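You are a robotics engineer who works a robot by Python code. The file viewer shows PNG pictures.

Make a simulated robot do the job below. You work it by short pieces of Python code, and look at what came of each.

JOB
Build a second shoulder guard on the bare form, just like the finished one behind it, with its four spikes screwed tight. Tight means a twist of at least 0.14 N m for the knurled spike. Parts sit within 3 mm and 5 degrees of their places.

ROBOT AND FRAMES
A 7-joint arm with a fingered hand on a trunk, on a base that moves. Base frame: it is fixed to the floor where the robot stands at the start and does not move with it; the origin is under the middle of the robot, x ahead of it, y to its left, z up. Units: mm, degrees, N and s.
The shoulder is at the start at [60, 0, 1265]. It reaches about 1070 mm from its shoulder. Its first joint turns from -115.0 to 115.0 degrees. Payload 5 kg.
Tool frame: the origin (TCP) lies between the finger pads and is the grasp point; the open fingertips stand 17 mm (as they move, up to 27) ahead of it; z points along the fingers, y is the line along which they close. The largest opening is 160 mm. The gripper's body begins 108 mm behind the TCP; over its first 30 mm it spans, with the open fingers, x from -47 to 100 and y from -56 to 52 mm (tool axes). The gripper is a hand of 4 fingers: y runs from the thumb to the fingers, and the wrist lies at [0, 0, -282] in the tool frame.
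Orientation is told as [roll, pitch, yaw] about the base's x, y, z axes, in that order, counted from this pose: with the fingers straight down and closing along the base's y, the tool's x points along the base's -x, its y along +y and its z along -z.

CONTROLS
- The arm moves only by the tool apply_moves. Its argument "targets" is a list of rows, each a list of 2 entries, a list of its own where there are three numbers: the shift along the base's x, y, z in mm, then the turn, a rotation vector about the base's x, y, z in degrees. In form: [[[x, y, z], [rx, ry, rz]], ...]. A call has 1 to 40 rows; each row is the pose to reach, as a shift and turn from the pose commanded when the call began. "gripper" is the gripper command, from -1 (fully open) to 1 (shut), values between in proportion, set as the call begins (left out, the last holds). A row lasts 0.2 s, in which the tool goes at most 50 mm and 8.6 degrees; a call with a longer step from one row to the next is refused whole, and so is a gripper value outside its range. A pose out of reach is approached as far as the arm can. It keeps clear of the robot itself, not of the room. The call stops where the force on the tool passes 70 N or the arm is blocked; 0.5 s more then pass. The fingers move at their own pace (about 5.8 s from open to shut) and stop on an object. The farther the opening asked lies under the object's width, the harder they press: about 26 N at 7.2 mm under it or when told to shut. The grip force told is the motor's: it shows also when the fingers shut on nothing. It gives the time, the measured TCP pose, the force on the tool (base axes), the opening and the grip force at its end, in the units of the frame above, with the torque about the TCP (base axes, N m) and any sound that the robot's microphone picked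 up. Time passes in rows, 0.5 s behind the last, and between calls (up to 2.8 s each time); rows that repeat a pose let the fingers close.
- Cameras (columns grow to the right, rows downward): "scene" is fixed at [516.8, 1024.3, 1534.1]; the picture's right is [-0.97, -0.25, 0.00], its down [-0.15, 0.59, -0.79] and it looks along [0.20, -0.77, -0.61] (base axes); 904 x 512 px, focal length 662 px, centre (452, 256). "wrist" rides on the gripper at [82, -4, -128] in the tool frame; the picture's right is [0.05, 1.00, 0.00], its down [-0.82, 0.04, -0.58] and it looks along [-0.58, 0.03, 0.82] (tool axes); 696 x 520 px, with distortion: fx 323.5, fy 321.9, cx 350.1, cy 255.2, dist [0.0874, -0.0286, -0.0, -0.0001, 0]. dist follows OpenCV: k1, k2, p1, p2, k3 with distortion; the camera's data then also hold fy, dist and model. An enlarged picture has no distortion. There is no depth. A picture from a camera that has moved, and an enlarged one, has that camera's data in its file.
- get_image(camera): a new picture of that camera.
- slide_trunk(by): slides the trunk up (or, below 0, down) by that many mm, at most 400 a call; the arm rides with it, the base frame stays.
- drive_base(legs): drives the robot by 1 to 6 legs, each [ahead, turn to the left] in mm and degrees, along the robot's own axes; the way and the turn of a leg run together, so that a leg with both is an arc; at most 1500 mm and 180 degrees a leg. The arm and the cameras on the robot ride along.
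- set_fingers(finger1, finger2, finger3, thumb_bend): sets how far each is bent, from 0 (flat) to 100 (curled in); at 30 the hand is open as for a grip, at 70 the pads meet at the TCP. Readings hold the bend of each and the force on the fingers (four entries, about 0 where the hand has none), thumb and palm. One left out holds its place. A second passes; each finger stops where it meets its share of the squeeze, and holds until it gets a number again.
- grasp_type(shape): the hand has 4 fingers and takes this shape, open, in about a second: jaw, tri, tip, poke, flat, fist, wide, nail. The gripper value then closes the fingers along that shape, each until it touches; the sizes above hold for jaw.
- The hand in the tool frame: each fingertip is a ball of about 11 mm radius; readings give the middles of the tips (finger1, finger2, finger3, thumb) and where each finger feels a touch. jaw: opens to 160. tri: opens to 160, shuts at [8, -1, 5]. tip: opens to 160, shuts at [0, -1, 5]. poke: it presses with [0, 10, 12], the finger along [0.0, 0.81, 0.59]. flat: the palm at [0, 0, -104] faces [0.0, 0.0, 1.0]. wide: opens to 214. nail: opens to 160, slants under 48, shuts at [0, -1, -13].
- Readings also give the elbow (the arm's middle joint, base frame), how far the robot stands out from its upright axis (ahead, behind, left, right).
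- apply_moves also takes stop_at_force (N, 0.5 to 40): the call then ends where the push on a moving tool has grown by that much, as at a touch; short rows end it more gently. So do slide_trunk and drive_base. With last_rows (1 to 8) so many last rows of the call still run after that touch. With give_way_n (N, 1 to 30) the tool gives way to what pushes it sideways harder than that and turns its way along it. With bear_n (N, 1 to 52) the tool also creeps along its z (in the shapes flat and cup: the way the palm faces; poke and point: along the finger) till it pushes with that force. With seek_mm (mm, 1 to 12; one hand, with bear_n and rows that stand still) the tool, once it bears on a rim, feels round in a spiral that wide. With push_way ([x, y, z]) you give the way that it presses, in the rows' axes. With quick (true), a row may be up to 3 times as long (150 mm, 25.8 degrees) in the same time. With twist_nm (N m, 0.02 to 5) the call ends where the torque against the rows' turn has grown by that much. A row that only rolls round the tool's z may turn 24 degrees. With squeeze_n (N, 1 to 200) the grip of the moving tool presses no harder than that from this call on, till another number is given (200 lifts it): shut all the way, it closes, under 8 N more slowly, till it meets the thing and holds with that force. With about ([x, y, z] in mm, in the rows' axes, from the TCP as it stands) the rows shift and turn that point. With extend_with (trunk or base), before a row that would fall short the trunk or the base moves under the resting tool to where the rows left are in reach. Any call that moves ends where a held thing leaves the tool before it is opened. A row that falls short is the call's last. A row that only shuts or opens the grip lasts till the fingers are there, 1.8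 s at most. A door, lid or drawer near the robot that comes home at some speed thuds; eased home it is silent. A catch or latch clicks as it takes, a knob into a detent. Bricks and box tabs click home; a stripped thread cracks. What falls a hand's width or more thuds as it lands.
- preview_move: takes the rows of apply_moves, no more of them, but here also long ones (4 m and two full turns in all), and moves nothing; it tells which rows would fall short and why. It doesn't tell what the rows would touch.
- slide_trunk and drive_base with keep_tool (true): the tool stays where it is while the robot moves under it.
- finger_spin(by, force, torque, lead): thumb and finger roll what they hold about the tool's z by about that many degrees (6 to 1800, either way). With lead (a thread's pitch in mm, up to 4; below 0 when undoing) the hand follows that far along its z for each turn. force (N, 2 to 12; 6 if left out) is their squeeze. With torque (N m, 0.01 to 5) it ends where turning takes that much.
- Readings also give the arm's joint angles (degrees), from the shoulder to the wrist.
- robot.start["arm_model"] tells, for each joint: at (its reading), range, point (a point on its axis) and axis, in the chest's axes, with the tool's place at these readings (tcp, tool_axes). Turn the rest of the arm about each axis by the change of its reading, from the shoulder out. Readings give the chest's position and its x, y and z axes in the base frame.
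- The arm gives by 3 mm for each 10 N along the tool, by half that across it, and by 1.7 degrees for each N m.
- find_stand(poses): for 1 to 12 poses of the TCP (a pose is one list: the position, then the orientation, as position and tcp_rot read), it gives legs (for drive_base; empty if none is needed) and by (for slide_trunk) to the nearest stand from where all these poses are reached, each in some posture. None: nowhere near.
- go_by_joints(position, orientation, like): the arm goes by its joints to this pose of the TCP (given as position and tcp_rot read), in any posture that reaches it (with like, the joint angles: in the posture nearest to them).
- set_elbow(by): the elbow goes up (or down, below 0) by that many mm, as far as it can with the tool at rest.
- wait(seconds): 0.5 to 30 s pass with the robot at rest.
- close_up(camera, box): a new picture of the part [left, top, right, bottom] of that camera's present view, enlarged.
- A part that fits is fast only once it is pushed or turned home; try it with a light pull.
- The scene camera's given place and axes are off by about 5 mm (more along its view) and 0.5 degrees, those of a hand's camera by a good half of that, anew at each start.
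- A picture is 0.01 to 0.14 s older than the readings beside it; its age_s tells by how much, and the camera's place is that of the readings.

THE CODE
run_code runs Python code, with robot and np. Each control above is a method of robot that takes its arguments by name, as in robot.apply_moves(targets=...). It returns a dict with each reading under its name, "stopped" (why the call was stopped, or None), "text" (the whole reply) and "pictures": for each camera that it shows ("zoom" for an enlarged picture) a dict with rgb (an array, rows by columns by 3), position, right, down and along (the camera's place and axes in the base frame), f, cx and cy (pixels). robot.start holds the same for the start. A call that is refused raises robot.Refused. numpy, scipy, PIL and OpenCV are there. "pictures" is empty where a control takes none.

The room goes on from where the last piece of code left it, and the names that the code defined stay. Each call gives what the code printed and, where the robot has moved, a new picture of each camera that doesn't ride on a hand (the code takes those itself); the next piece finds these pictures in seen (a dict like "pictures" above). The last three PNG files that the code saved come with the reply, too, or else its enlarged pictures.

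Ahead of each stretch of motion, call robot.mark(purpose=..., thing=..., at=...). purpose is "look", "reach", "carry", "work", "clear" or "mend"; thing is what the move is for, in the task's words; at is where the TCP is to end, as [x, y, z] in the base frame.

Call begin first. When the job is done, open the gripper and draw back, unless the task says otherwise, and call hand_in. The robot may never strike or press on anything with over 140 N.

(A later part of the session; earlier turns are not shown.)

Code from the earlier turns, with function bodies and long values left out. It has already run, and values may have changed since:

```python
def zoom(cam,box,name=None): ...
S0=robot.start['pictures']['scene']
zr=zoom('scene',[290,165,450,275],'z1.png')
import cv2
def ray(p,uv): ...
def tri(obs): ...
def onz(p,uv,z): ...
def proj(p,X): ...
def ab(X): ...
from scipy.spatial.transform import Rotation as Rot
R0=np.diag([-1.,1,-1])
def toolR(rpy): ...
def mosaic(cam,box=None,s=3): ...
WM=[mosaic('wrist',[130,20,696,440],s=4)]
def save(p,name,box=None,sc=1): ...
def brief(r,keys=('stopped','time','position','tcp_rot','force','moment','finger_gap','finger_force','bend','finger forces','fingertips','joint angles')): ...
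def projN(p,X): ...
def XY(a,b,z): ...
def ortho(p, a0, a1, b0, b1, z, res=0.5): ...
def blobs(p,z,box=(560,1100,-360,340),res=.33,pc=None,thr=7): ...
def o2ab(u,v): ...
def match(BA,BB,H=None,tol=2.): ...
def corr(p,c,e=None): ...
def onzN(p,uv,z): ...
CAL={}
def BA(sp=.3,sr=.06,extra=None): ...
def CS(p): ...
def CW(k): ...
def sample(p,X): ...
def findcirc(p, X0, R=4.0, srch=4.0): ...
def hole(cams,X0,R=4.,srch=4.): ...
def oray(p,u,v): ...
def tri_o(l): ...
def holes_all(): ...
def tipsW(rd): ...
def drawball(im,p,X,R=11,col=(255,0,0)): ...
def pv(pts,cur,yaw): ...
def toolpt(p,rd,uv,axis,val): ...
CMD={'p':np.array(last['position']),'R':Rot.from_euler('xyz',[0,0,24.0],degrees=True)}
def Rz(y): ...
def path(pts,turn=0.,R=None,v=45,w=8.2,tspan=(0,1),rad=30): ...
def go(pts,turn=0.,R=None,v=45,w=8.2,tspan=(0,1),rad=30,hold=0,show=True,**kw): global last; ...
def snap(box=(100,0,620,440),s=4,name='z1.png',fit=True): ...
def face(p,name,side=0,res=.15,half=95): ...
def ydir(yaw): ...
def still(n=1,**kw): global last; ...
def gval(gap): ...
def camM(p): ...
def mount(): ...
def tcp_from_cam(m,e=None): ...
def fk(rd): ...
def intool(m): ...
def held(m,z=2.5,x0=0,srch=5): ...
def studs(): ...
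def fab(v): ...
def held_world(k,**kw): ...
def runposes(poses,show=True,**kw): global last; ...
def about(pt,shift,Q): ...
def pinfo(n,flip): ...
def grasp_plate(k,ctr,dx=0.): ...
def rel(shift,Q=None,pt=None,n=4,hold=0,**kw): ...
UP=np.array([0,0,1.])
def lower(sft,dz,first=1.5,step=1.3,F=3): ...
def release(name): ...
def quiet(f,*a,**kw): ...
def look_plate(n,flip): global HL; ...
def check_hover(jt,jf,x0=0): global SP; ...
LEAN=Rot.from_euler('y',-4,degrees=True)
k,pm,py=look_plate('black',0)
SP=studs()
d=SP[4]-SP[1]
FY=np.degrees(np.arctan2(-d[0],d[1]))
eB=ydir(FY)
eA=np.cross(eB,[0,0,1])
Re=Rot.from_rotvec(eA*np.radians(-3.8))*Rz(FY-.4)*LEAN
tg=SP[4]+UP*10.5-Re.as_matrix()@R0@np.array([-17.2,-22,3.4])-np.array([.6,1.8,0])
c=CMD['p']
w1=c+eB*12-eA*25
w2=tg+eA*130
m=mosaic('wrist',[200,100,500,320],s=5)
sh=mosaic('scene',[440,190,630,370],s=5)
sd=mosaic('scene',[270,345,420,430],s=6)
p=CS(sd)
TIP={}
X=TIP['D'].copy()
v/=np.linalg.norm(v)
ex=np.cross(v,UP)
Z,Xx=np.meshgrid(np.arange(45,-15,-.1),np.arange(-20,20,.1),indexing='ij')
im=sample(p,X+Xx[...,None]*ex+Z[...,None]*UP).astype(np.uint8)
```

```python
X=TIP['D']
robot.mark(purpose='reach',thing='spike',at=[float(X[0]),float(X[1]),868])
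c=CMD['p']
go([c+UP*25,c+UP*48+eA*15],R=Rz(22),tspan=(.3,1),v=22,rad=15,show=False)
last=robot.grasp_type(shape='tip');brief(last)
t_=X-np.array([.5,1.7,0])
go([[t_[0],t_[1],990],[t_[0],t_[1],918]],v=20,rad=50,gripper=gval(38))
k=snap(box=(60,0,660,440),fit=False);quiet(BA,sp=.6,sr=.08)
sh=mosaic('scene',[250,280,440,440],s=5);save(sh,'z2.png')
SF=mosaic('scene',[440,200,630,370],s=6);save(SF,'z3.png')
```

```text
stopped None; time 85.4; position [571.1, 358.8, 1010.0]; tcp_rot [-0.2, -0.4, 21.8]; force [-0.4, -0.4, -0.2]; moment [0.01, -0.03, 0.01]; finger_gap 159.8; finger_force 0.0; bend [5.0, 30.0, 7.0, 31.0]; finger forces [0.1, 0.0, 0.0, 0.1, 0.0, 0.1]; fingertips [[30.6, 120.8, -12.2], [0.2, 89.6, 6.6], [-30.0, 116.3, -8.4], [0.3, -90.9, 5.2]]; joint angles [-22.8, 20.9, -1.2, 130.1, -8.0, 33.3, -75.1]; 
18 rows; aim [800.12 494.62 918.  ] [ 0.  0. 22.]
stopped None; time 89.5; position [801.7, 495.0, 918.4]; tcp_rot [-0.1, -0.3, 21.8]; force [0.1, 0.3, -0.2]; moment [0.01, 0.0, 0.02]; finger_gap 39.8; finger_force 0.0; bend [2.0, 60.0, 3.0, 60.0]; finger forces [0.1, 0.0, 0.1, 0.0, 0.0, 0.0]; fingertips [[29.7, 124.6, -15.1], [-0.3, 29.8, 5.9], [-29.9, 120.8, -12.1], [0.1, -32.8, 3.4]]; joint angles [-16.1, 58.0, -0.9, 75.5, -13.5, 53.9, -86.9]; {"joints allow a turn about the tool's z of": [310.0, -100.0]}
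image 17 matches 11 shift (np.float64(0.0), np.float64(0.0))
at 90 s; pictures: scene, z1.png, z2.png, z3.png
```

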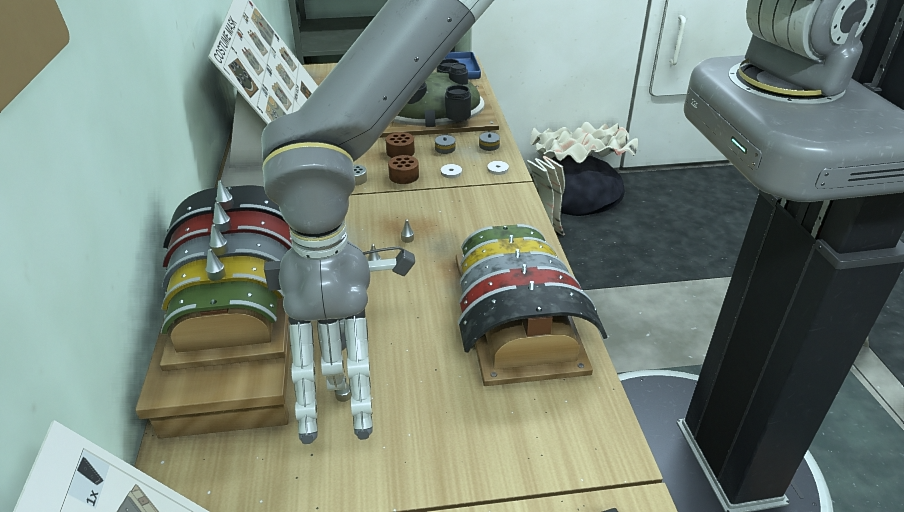

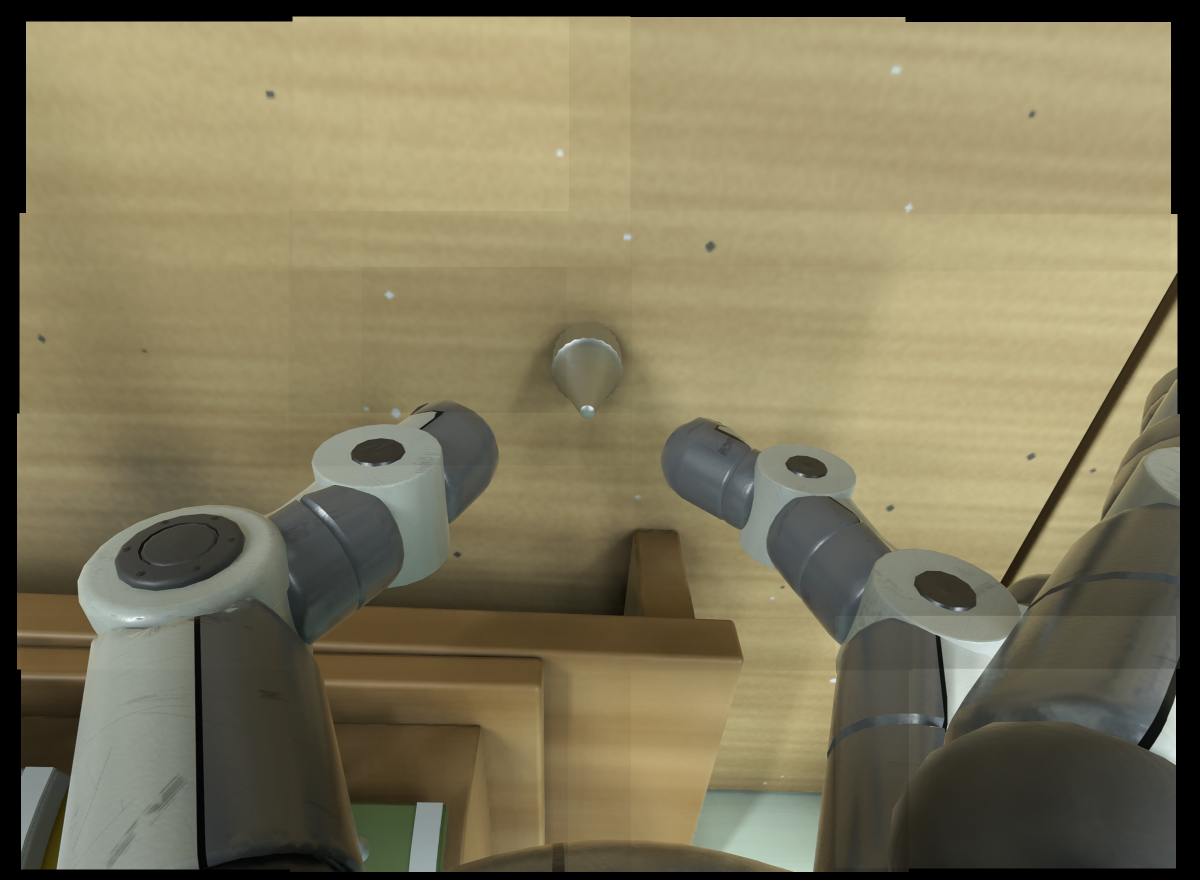

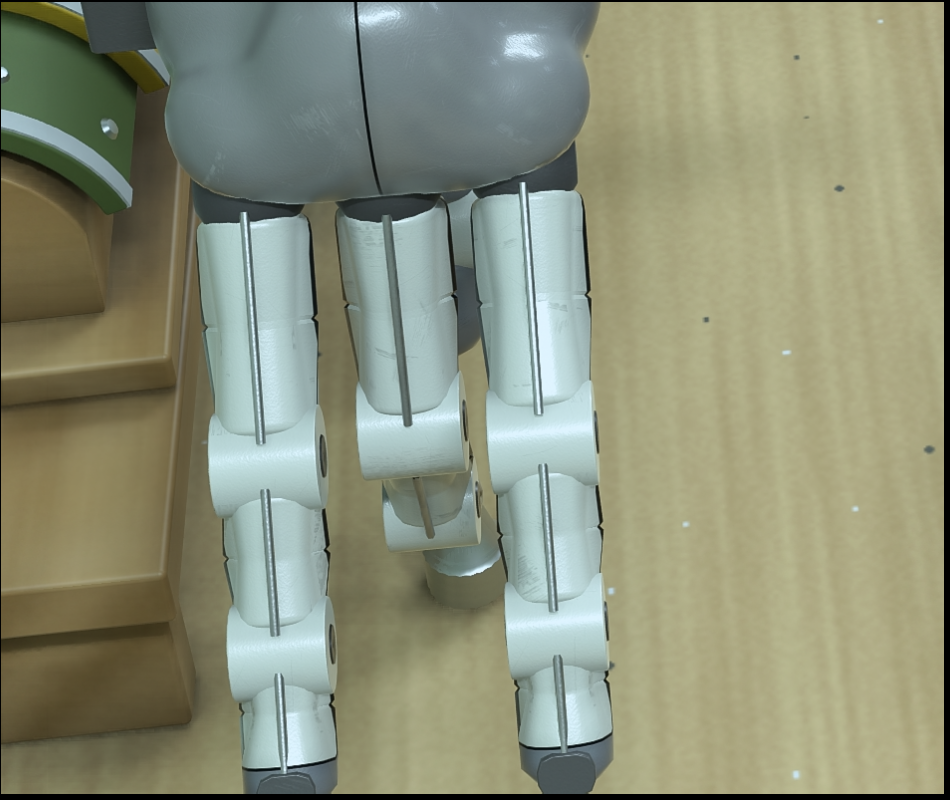

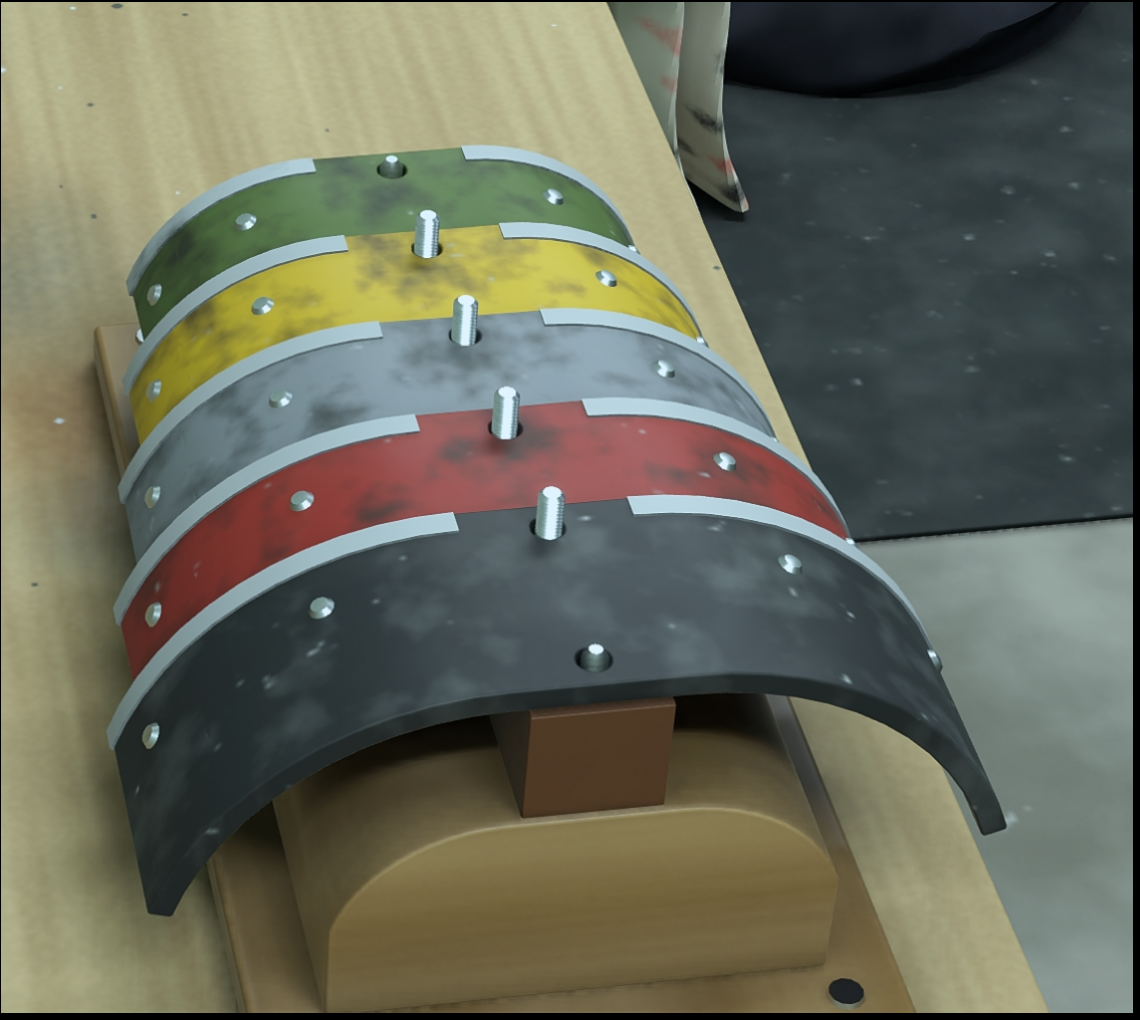

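```python
pos,rpy=tcp_from_cam(WM[k],CAL['E'][k]);off=pos-CMD['p']
X=onzN(CW(k),(1175,822),CAL['z']+40.2);print(X,TIP['D'],pos,rpy,off,CAL['z'])
tg=np.array([X[0],X[1],CAL['z']+19.3])-off
c=CMD['p'].copy();dz=c[2]-tg[2]
zs=[5,10,15,20,25,30,35,40,dz-7,dz-4.5,dz-2.7,dz-1.2,dz]
r=runposes([(c+(tg-c)*[1,1,0]*min(1,z/20)-UP*z,CMD['R']) for z in zs],stop_at_force=2.5,gripper=gval(30))
k=snap(box=(60,0,660,440),fit=False);quiet(BA,sp=.6,sr=.08)
pos,rpy=tcp_from_cam(WM[k],CAL['E'][k]);print(pos,rpy,pos[2]-CAL['z'])
m=mosaic('wrist',[270,160,440,290],s=6);save(m,'z2.png')
```

```text
[800.29 496.14 888.3 ] [800.62 496.32 888.46] [801.65 495.1  918.54] [-0.16 -0.34 21.81] [1.52 0.48 0.54] 848.0982448893152
13 rows; aim [798.76 495.66 866.85]
stopped stopped in row 13: the force on the tool changed by as much as was asked; the commanded pose now lies on the row's line, as far along as the tool got; time 92.8; position [800.7, 495.8, 869.4]; tcp_rot [-0.2, -0.3, 21.8]; force [0.2, -0.3, 0.0]; moment [-0.05, -0.02, 0.01]; finger_gap 31.5; finger_force 0.0; bend [2.0, 62.0, 2.0, 62.0]; finger forces [0.0, 0.0, 0.0, 0.0, 0.9, 0.0]; fingertips [[30.5, 124.3, -15.0], [0.2, 26.3, 6.5], [-30.2, 124.2, -14.4], [0.0, -28.4, 4.0]]; joint angles [-15.9, 63.2, -0.4, 73.5, -12.9, 50.1, -85.4]; {'touch': [None, None, None, [6.5, -33.3, 18.9]], "joints allow a turn about the tool's z of": [310.0, -100.0], 'stopped in row 13': "the force on the tool changed by as much as was asked; the commanded pose now lies on the row's line, as far along as the tool got"}
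image 18 matches 6 shift (np.float64(0.0), np.float64(-1.0))
[801.46 495.84 868.78] [-0.2  -0.33 21.79] 20.6451434000262
at 93 s; pictures: scene, z1.png, z2.png
```

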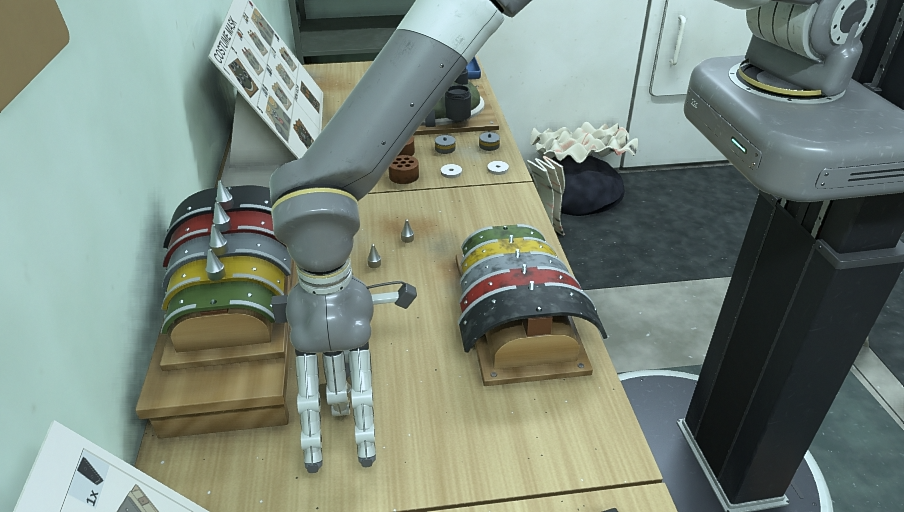

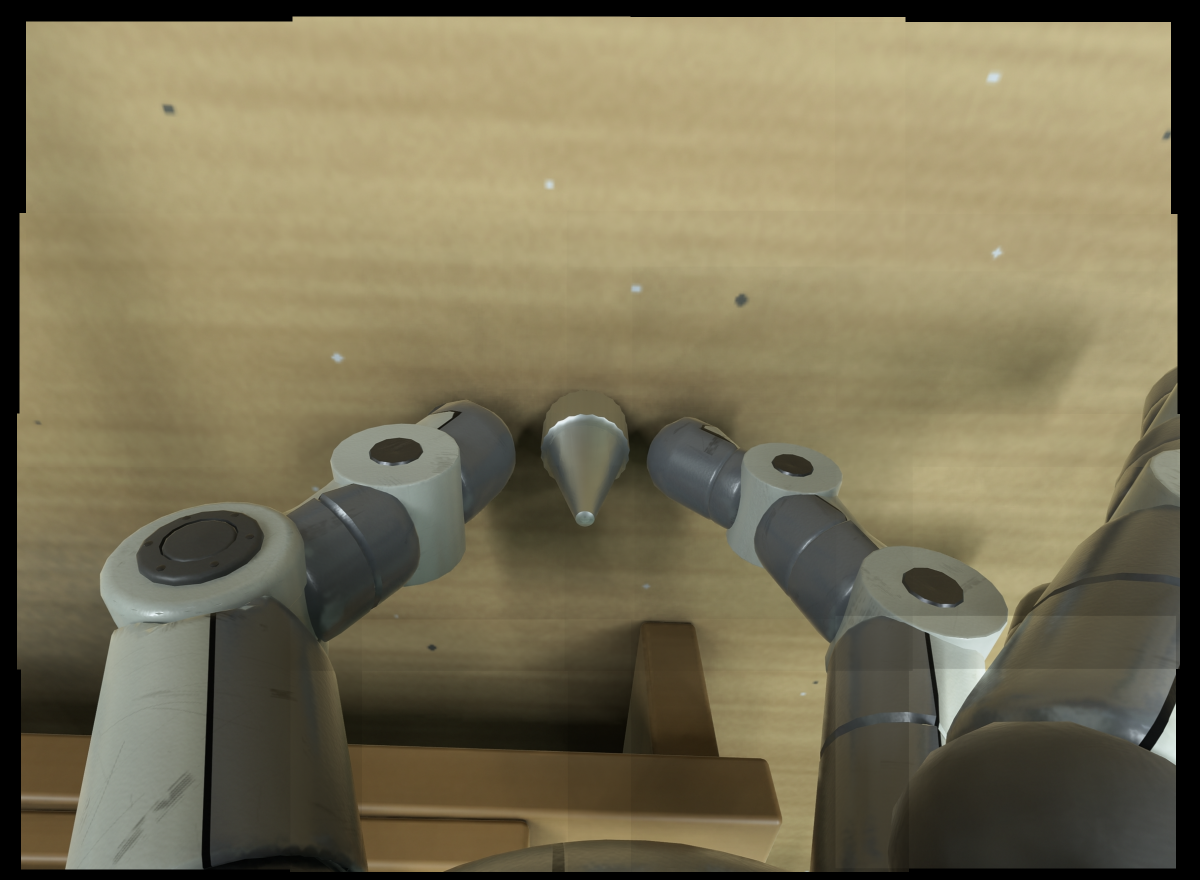

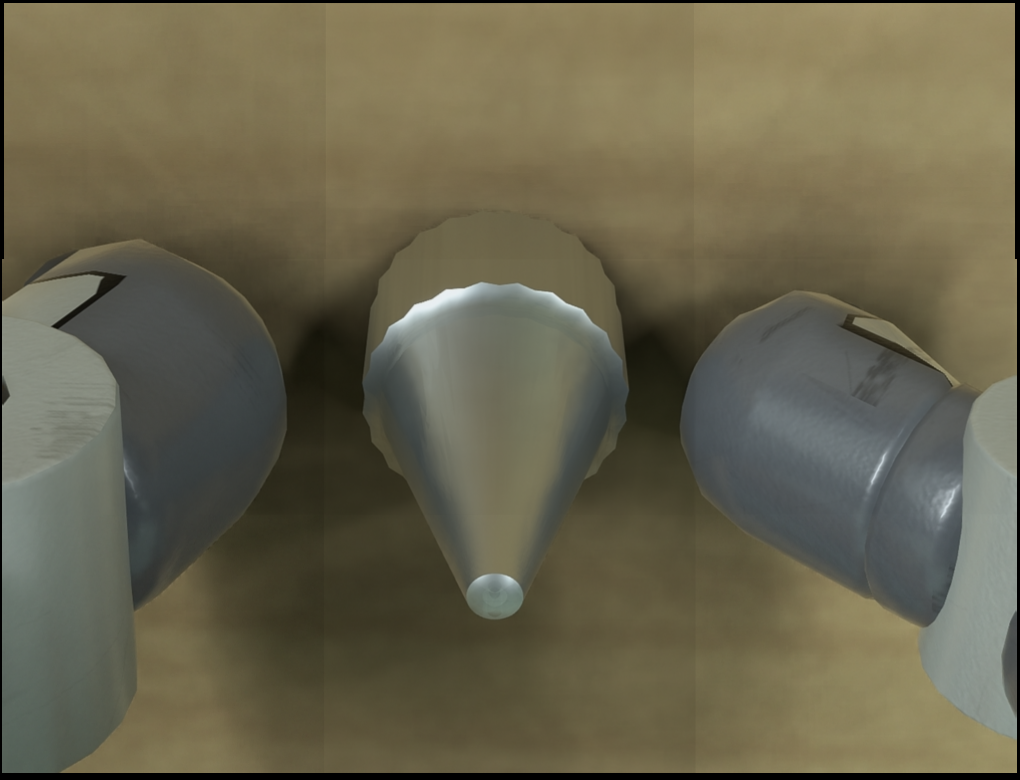

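```python
p=intool(m);T=onzN(p,(495,597),20.65-40.2);print('tip',T)
print('rim',[ (z,findcirc(p,[T[0],T[1],z],10.8,2)) for z in (6.5,7.5,8.5)])
print('thumb pad',onzN(p,(287,412),5.6),'finger pad',onzN(p,(681,425),7.8))
Rt=toolR(rpy)
r=rel(Rt@np.array([T[0]*.8,T[1]*.8,0])+UP*.1,n=1,hold=3,gripper=gval(14),squeeze_n=4)
m=mosaic('wrist',[270,160,440,290],s=6);save(m,'z2.png')
```

```text
tip [  0.59   0.77 -19.55]
rim [(6.5, (array([1.39, 0.72, 6.5 ]), np.float32(7.981232))), (7.5, (array([0.89, 0.82, 7.5 ]), np.float32(7.8007064))), (8.5, (array([0.29, 0.87, 8.5 ]), np.float32(7.4282284)))]
thumb pad [ -0.03 -16.12   5.6 ] finger pad [-0.87 16.41  7.8 ]
4 rows; aim [800.04 496.2  869.5 ]
stopped None; time 94.3; position [799.3, 496.5, 868.9]; tcp_rot [-0.1, -0.4, 21.7]; force [-1.0, -0.5, -0.3]; moment [-0.01, -0.01, 0.01]; finger_gap 19.4; finger_force 4.3; bend [17.0, 66.0, 18.0, 65.0]; finger forces [0.0, 2.9, 0.0, 0.1, 2.8, 0.0]; fingertips [[30.0, 105.0, -1.1], [-0.2, 19.3, 5.6], [-30.0, 106.1, -1.9], [-0.1, -22.2, 2.6]]; joint angles [-16.0, 63.1, -0.4, 73.7, -12.9, 50.0, -85.3]; {'mean force': [0.07, -0.25, 0.05], 'touch': [None, [-2.2, 11.0, 6.3], None, [2.7, -11.7, 6.2]], "joints allow a turn about the tool's z of": [310.0, -100.0]}
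at 94 s; pictures: scene, z2.png
```

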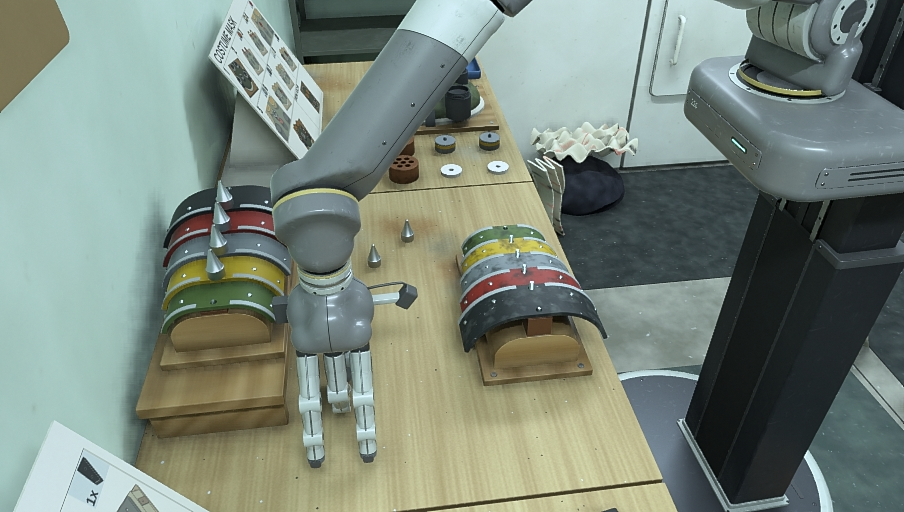

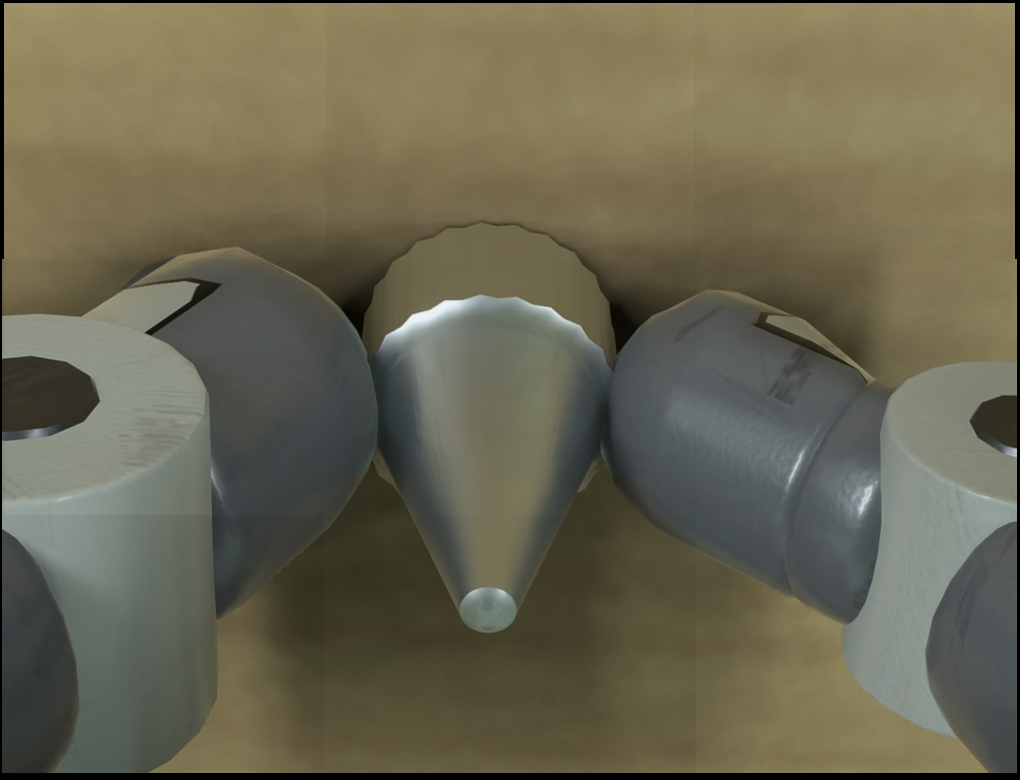

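```python
m_grip=m
SP=studs();d=SP[4]-SP[1];FY=np.degrees(np.arctan2(-d[0],d[1]));eB=ydir(FY);eA=np.cross(eB,[0,0,1])
robot.mark(purpose='carry',thing='spike',at=[float(SP[4][0]),float(SP[4][1]),float(SP[4][2]+18)])
r=go([CMD['p']+UP*22],v=8)
m=mosaic('wrist',[270,160,440,290],s=6);save(m,'z2.png')
def tipshift(m0,m1,c=(488,610),r=32):
    t=m0['rgb'][c[1]-r:c[1]+r,c[0]-r:c[0]+r];s=cv2.matchTemplate(m1['rgb'],t,cv2.TM_CCOEFF_NORMED);_,v,_,l=cv2.minMaxLoc(s);return np.array(l)+r-np.array(c),v
print(tipshift(m_grip,m))
```

```text
4 rows; aim [800.04 496.2  891.5 ] [-0.2 -0.3 21.8]
stopped None; time 95.6; position [799.9, 495.8, 891.2]; tcp_rot [-0.1, -0.4, 21.7]; force [0.2, 0.1, 0.1]; moment [0.0, 0.0, 0.03]; finger_gap 19.4; finger_force 3.9; bend [18.0, 66.0, 18.0, 65.0]; finger forces [0.0, 2.9, 0.0, 0.1, 2.9, 0.0]; fingertips [[30.0, 105.0, -1.1], [-0.2, 19.3, 5.6], [-29.6, 106.6, -1.5], [-0.1, -22.2, 2.6]]; joint angles [-15.9, 60.7, -0.4, 74.8, -13.4, 51.5, -85.7]; {'touch': [None, [-2.0, 10.9, 6.6], None, [1.8, -10.0, 6.0]], "joints allow a turn about the tool's z of": [310.0, -100.0]}
(array([0, 0]), 0.9216311573982239)
at 96 s; pictures: scene, z2.png
```

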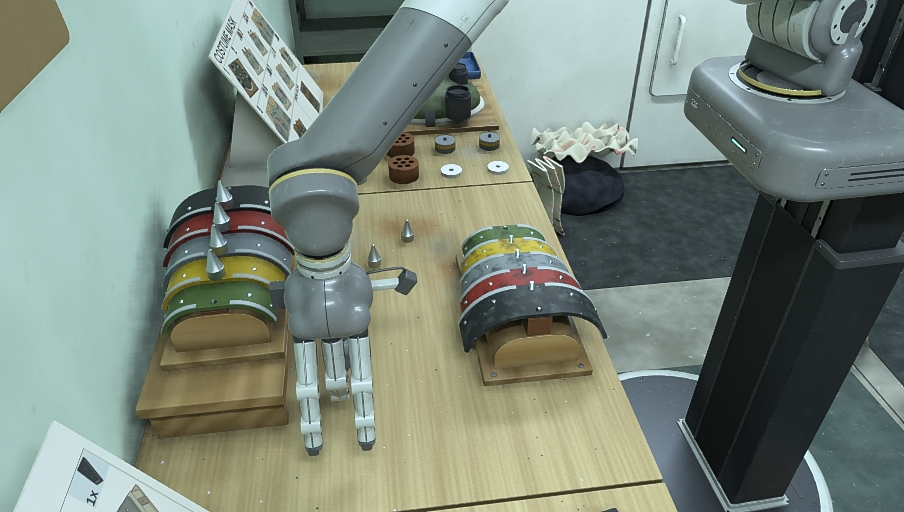

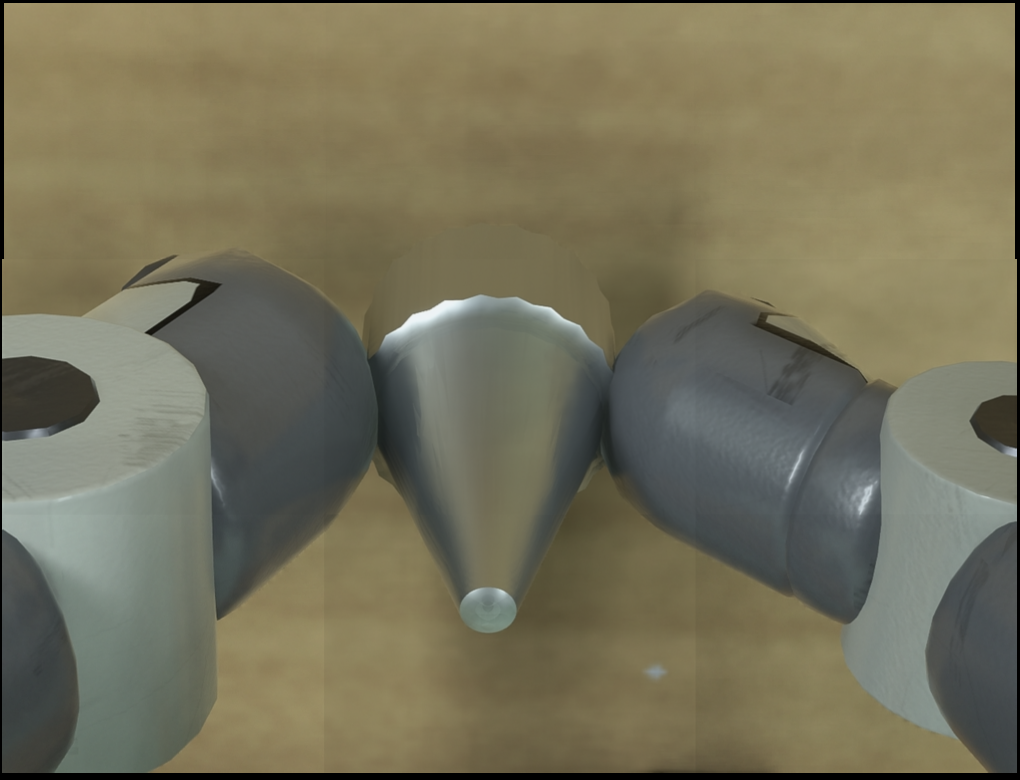

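```python
j=4;t_=SP[j]-np.array([.3,1.5,0]);c=CMD['p']
w1=c+(t_-c)*.3;w1[2]=1005
r=go([w1,[t_[0],t_[1],1012],[t_[0],t_[1],SP[j][2]+28]],turn=-90,R=Rz(FY-90),tspan=(.3,.85),v=28,rad=30)
k=snap(box=(60,0,660,440),fit=False);quiet(BA,sp=.6,sr=.08);SP=studs()
m=mosaic('wrist',[270,160,440,290],s=6);save(m,'z2.png');print(tipshift(m_grip,m))
sh=mosaic('scene',[460,220,610,320],s=6);save(sh,'z3.png')
pos,rpy=tcp_from_cam(WM[k],CAL['E'][k]);print(pos,rpy,pos-CMD['p'],fab(pos-SP[j]))
print(onzN(intool(m),(488,610),-19.55))
```

```text
18 rows; aim [582.33 338.12 989.07] [  0.     0.   -67.99]
stopped None; time 99.7; position [580.0, 337.4, 989.3]; tcp_rot [-0.1, 0.3, -68.0]; force [0.0, -0.4, -0.5]; moment [0.02, -0.02, -0.01]; finger_gap 19.4; finger_force 4.1; bend [18.0, 66.0, 18.0, 65.0]; finger forces [0.0, 2.8, 0.0, 0.0, 2.9, 0.1]; fingertips [[30.0, 105.0, -1.1], [-0.2, 19.3, 5.6], [-29.6, 106.6, -1.5], [-0.3, -20.9, 4.0]]; joint angles [-37.0, 24.9, -20.9, 131.2, 12.1, 31.1, -6.1]; {'touch': [None, [-1.4, 10.2, 5.6], None, [2.4, -11.1, 5.9]], "joints allow a turn about the tool's z of": [260.0, -230.0]}
image 19 matches 24 shift (np.float64(-1.0), np.float64(0.0))
(array([ -78, -416]), 0.760161280632019)
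[582.34 338.11 988.89] [ -0.16   0.21 -68.  ] [ 0.01 -0.02 -0.18] [-0.88 -1.22 27.67]
[ -0.71   0.43 -19.55]
at 100 s; pictures: scene, z1.png, z2.png, z3.png
```

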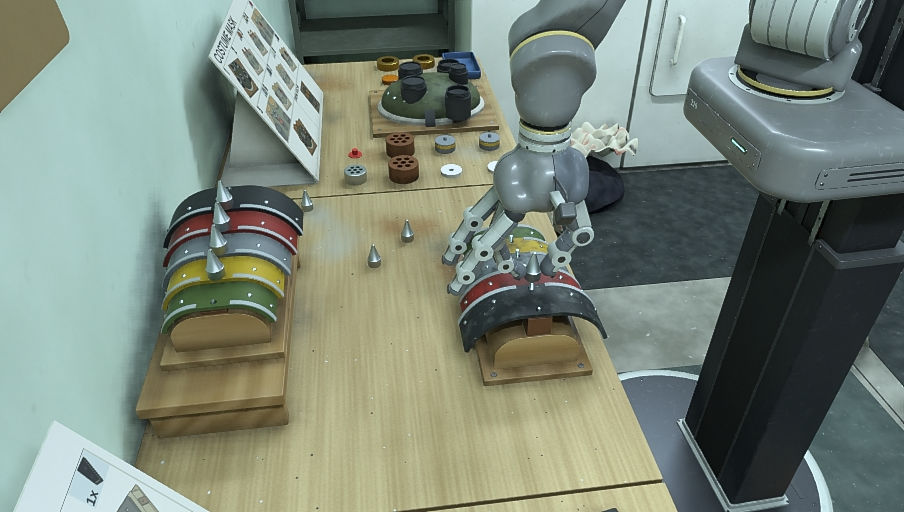

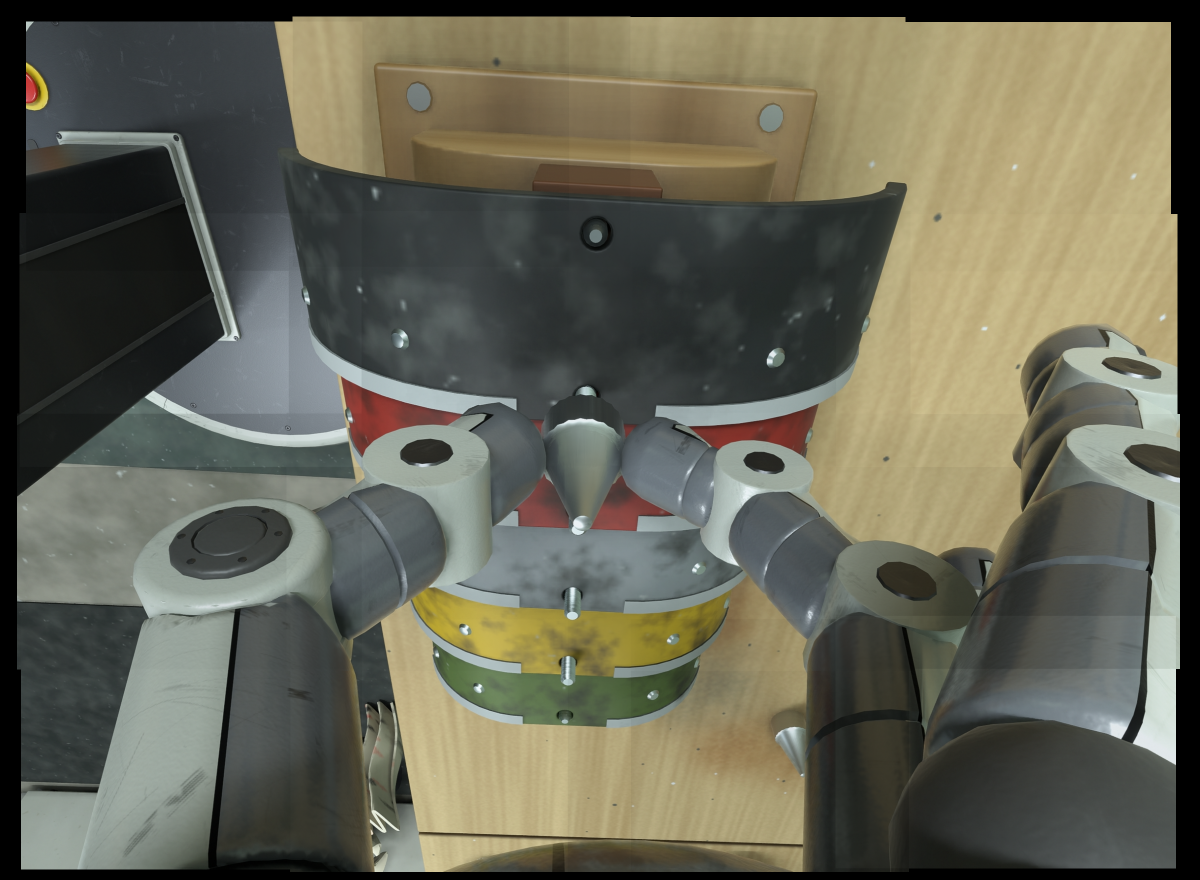

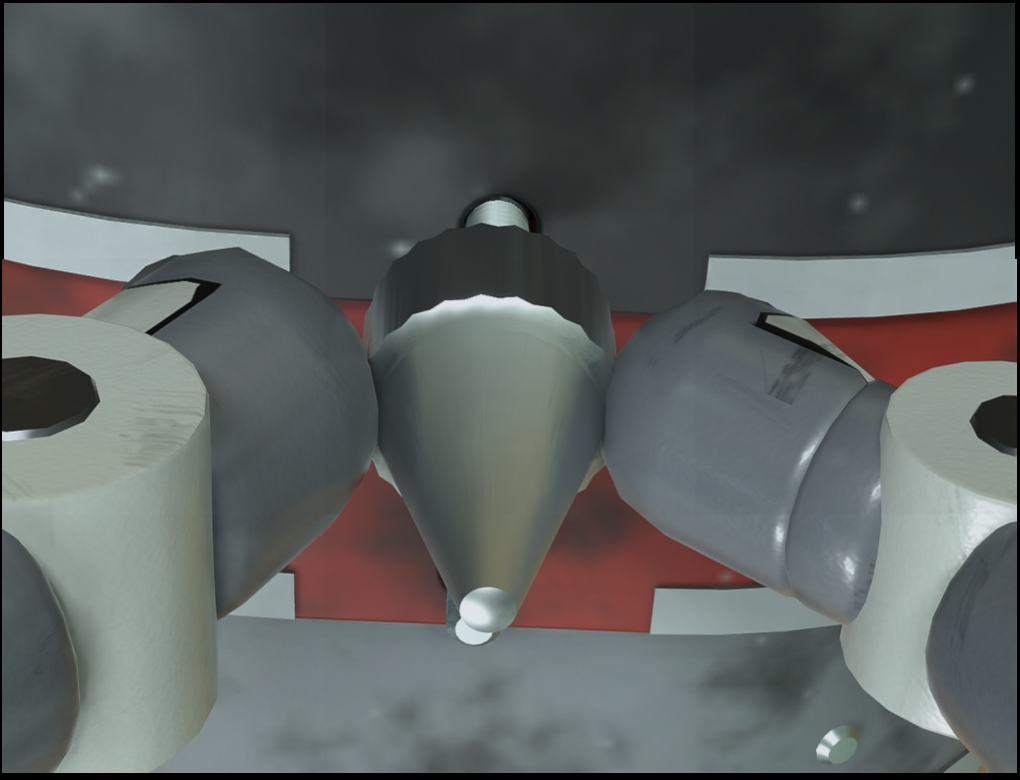

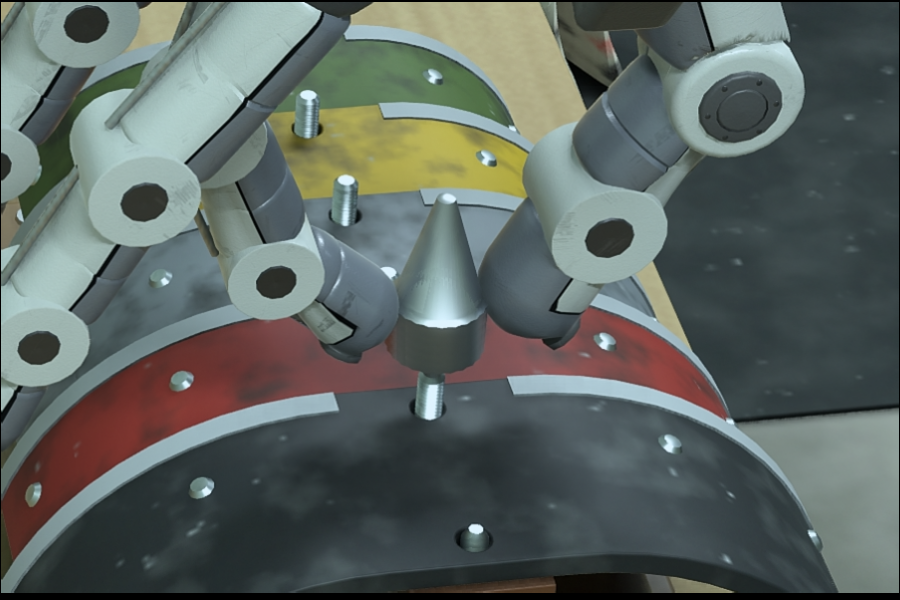

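```python
def cw_m(m,k): return corr(m,CAL['cw'],CAL['E'][k])
X,e=tri([(CS(sh),(446,199.5)),(cw_m(m,k),(488,610))]);print('stereo tip',fab(X-SP[j]),e)
Xw=onzN(cw_m(m,k),(488,610),pos[2]+19.55);print('wrist tip',fab(Xw-SP[j]))
p=CW(k)
for jj,R_ in((1,2.2),(2,2.2),(5,1.7)):
    c_,e_=findcirc(p,SP[jj],R_,1.5);print('seen',jj,fab(c_-SP[jj]),e_)
print(SP)
```

```text
stereo tip [-0.46 -2.51 46.39] [0.1, 0.1]
wrist tip [-0.39 -2.01 47.22]
seen 1 [ 0.16 -0.01  0.  ] 10.389039
seen 2 [ 0.09 -0.04  0.  ] 12.089755
seen 5 [0.08 0.45 0.  ] 11.420932
[[648.63 176.48 929.39]
 [632.15 217.25 942.72]
 [615.66 258.02 948.78]
 [599.18 298.8  954.91]
 [582.69 339.57 961.22]
 [566.21 380.34 954.57]]
at 100 s; pictures: none, as the robot has not moved
```

```python
sft=eA*.45+eB*2.2;c=CMD['p'].copy()
zs=[1.2,2.5,3.8,5]+list(np.arange(6,14.1,.8))
r=runposes([(c+sft*min(1,z/2.5)-UP*z,CMD['R']) for z in zs],stop_at_force=2)
def findtip(p,X0,srch=3):
    return projN(p,findcirc(p,X0,2.0,srch)[0])
def look_spike(j,box=None):
    global k,m,sh,pos,rpy
    k=snap(box=(100,0,660,300),s=3,fit=False,name=None);quiet(BA,sp=.6,sr=.08)
    m=mosaic('wrist',[270,160,440,290],s=6);save(m,'z2.png')
    q=projN(CS(S0),SP[j]+UP*10)
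    sh=mosaic('scene',[int(q[0])-70,int(q[1])-42,int(q[0])+70,int(q[1])+42],s=6);save(sh,'z3.png',sc=1.5)
    pos,rpy=tcp_from_cam(WM[k],CAL['E'][k]);print('tcp-stud',fab(pos-studs()[j]),rpy,'off',pos-CMD['p'])
look_spike(j)
```

```text
15 rows; aim [581.92 340.33 975.07]
stopped None; time 102.9; position [580.2, 339.8, 974.7]; tcp_rot [0.4, 0.1, -68.0]; force [-0.1, -0.9, 1.2]; moment [0.02, 0.0, -0.02]; finger_gap 19.3; finger_force 4.5; bend [18.0, 66.0, 18.0, 65.0]; finger forces [0.0, 2.9, 0.0, 0.0, 3.4, 0.1]; fingertips [[30.0, 105.0, -1.1], [-0.8, 19.4, 6.0], [-29.6, 106.6, -1.5], [-0.3, -20.9, 4.0]]; joint angles [-36.2, 26.8, -19.4, 131.3, 14.2, 28.2, -6.1]; {'touch': [None, [-2.2, 11.1, 5.5], None, [1.5, -11.4, 4.5]], "joints allow a turn about the tool's z of": [260.0, -230.0]}
image 20 matches 7 shift (np.float64(0.0), np.float64(0.0))
tcp-stud [-0.27  1.1  13.78] [  0.28   0.11 -67.97] off [0.14 0.12 0.11]
at 103 s; pictures: scene, z2.png, z3.png
```

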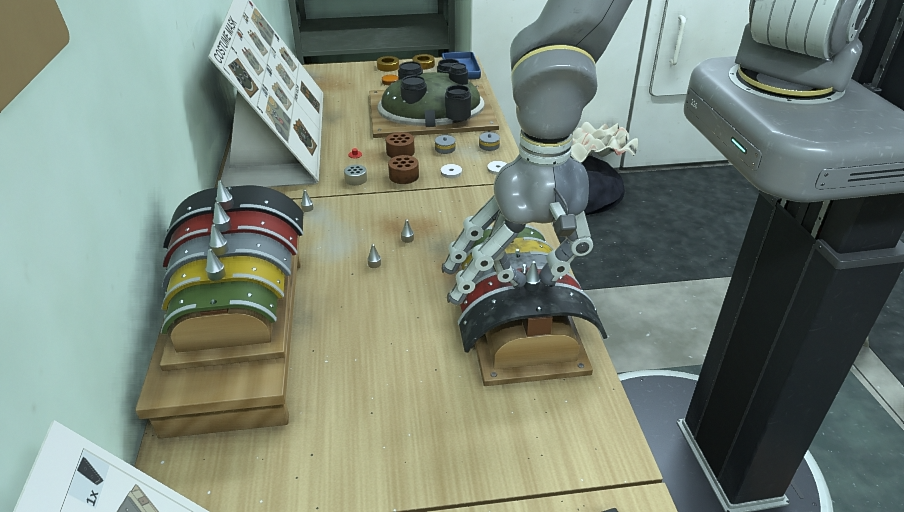

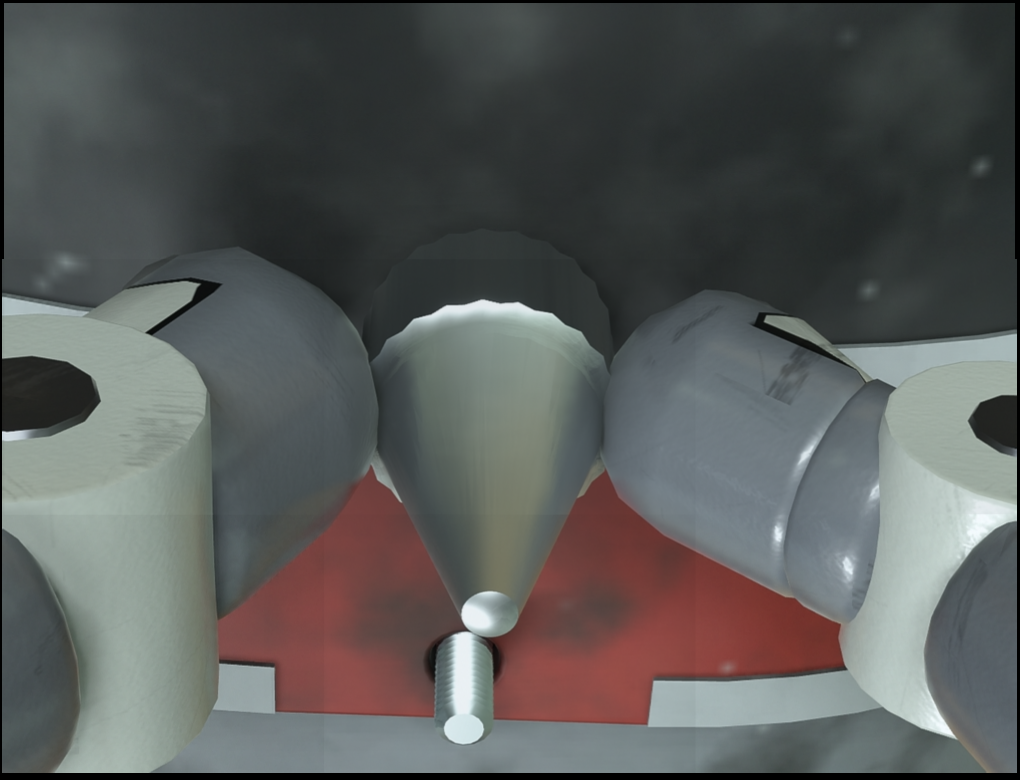

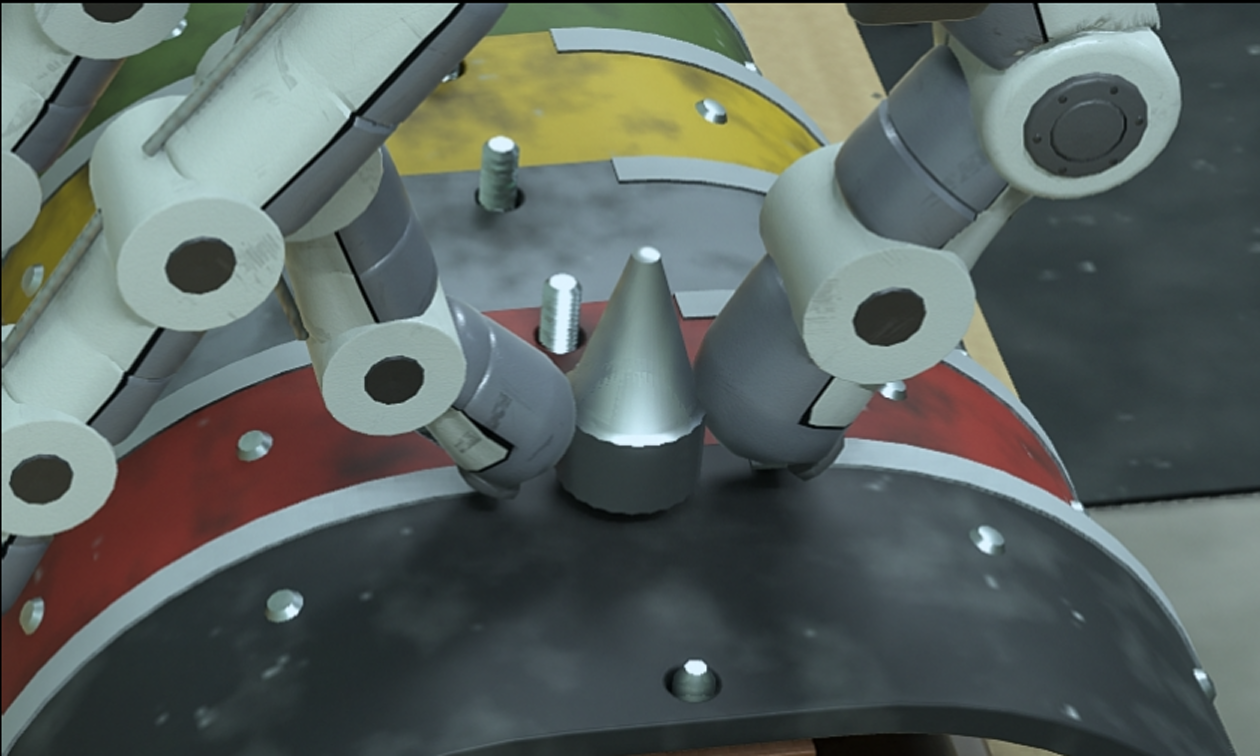

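```python
def tip_stereo(j,uw,us):
    X,e=tri([(CS(sh),np.array(us)/1.5),(cw_m(m,k),uw)]);print('tip',fab(X-studs()[j]),e);return X
tip_stereo(4,(490,614),(647,255))
robot.mark(purpose='work',thing='spike',at=[float(x) for x in CMD['p']-UP*4])
last=robot.finger_spin(by=360,force=5,torque=0.18,lead=1.0);print(last['text'])
look_spike(4)
```

```text
tip [ 0.08  0.63 34.06] [0.3, 0.3]
time: 120.0
position: [582.1, 341.2, 974.6]
tcp_rot: [-0.6, -0.3, 111.8]
force: [-0.3, 0.2, -0.4]
mean force: [0.08, -0.36, -0.14]
moment: [-0.02, 0.03, 0.01]
finger_gap: 25.2
finger_force: 0.1
shape: tip
bend: [2.0, 63.0, 4.0, 64.0]
finger forces: [0.1, 0.0, 0.1, 0.1, 0.1, 0.1]
fingertips: [[29.2, 123.4, -14.6], [-0.5, 23.3, 7.1], [-30.0, 121.5, -11.1], [0.3, -27.6, 5.5]]
joint angles: [-77.4, 54.7, -69.0, 131.4, 56.6, 61.8, 123.6]
elbow: [264.5, 397.1, 1476.5]
trunk travel left (down, up): [-874.0, 116.0]
robot x, y, heading: [235.2, 49.8, 24.0]
stands out: [516.0, 302.0, 398.0, 345.0]
chest position: [234.0, 49.3, 1270.9]
chest axes: [[0.9139, 0.406, -0.0001], [-0.406, 0.9139, -0.0002], [0.0, 0.0002, 1.0]]
fingers rolled: 360.0
strokes: 3
image 21 matches 5 shift (np.float64(0.0), np.float64(1.0))
tcp-stud [ 0.79  0.94 12.43] [ -0.55  -0.32 111.86] off [ 1.22  0.37 -1.2 ]
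at 120 s; pictures: scene, z2.png, z3.png
```

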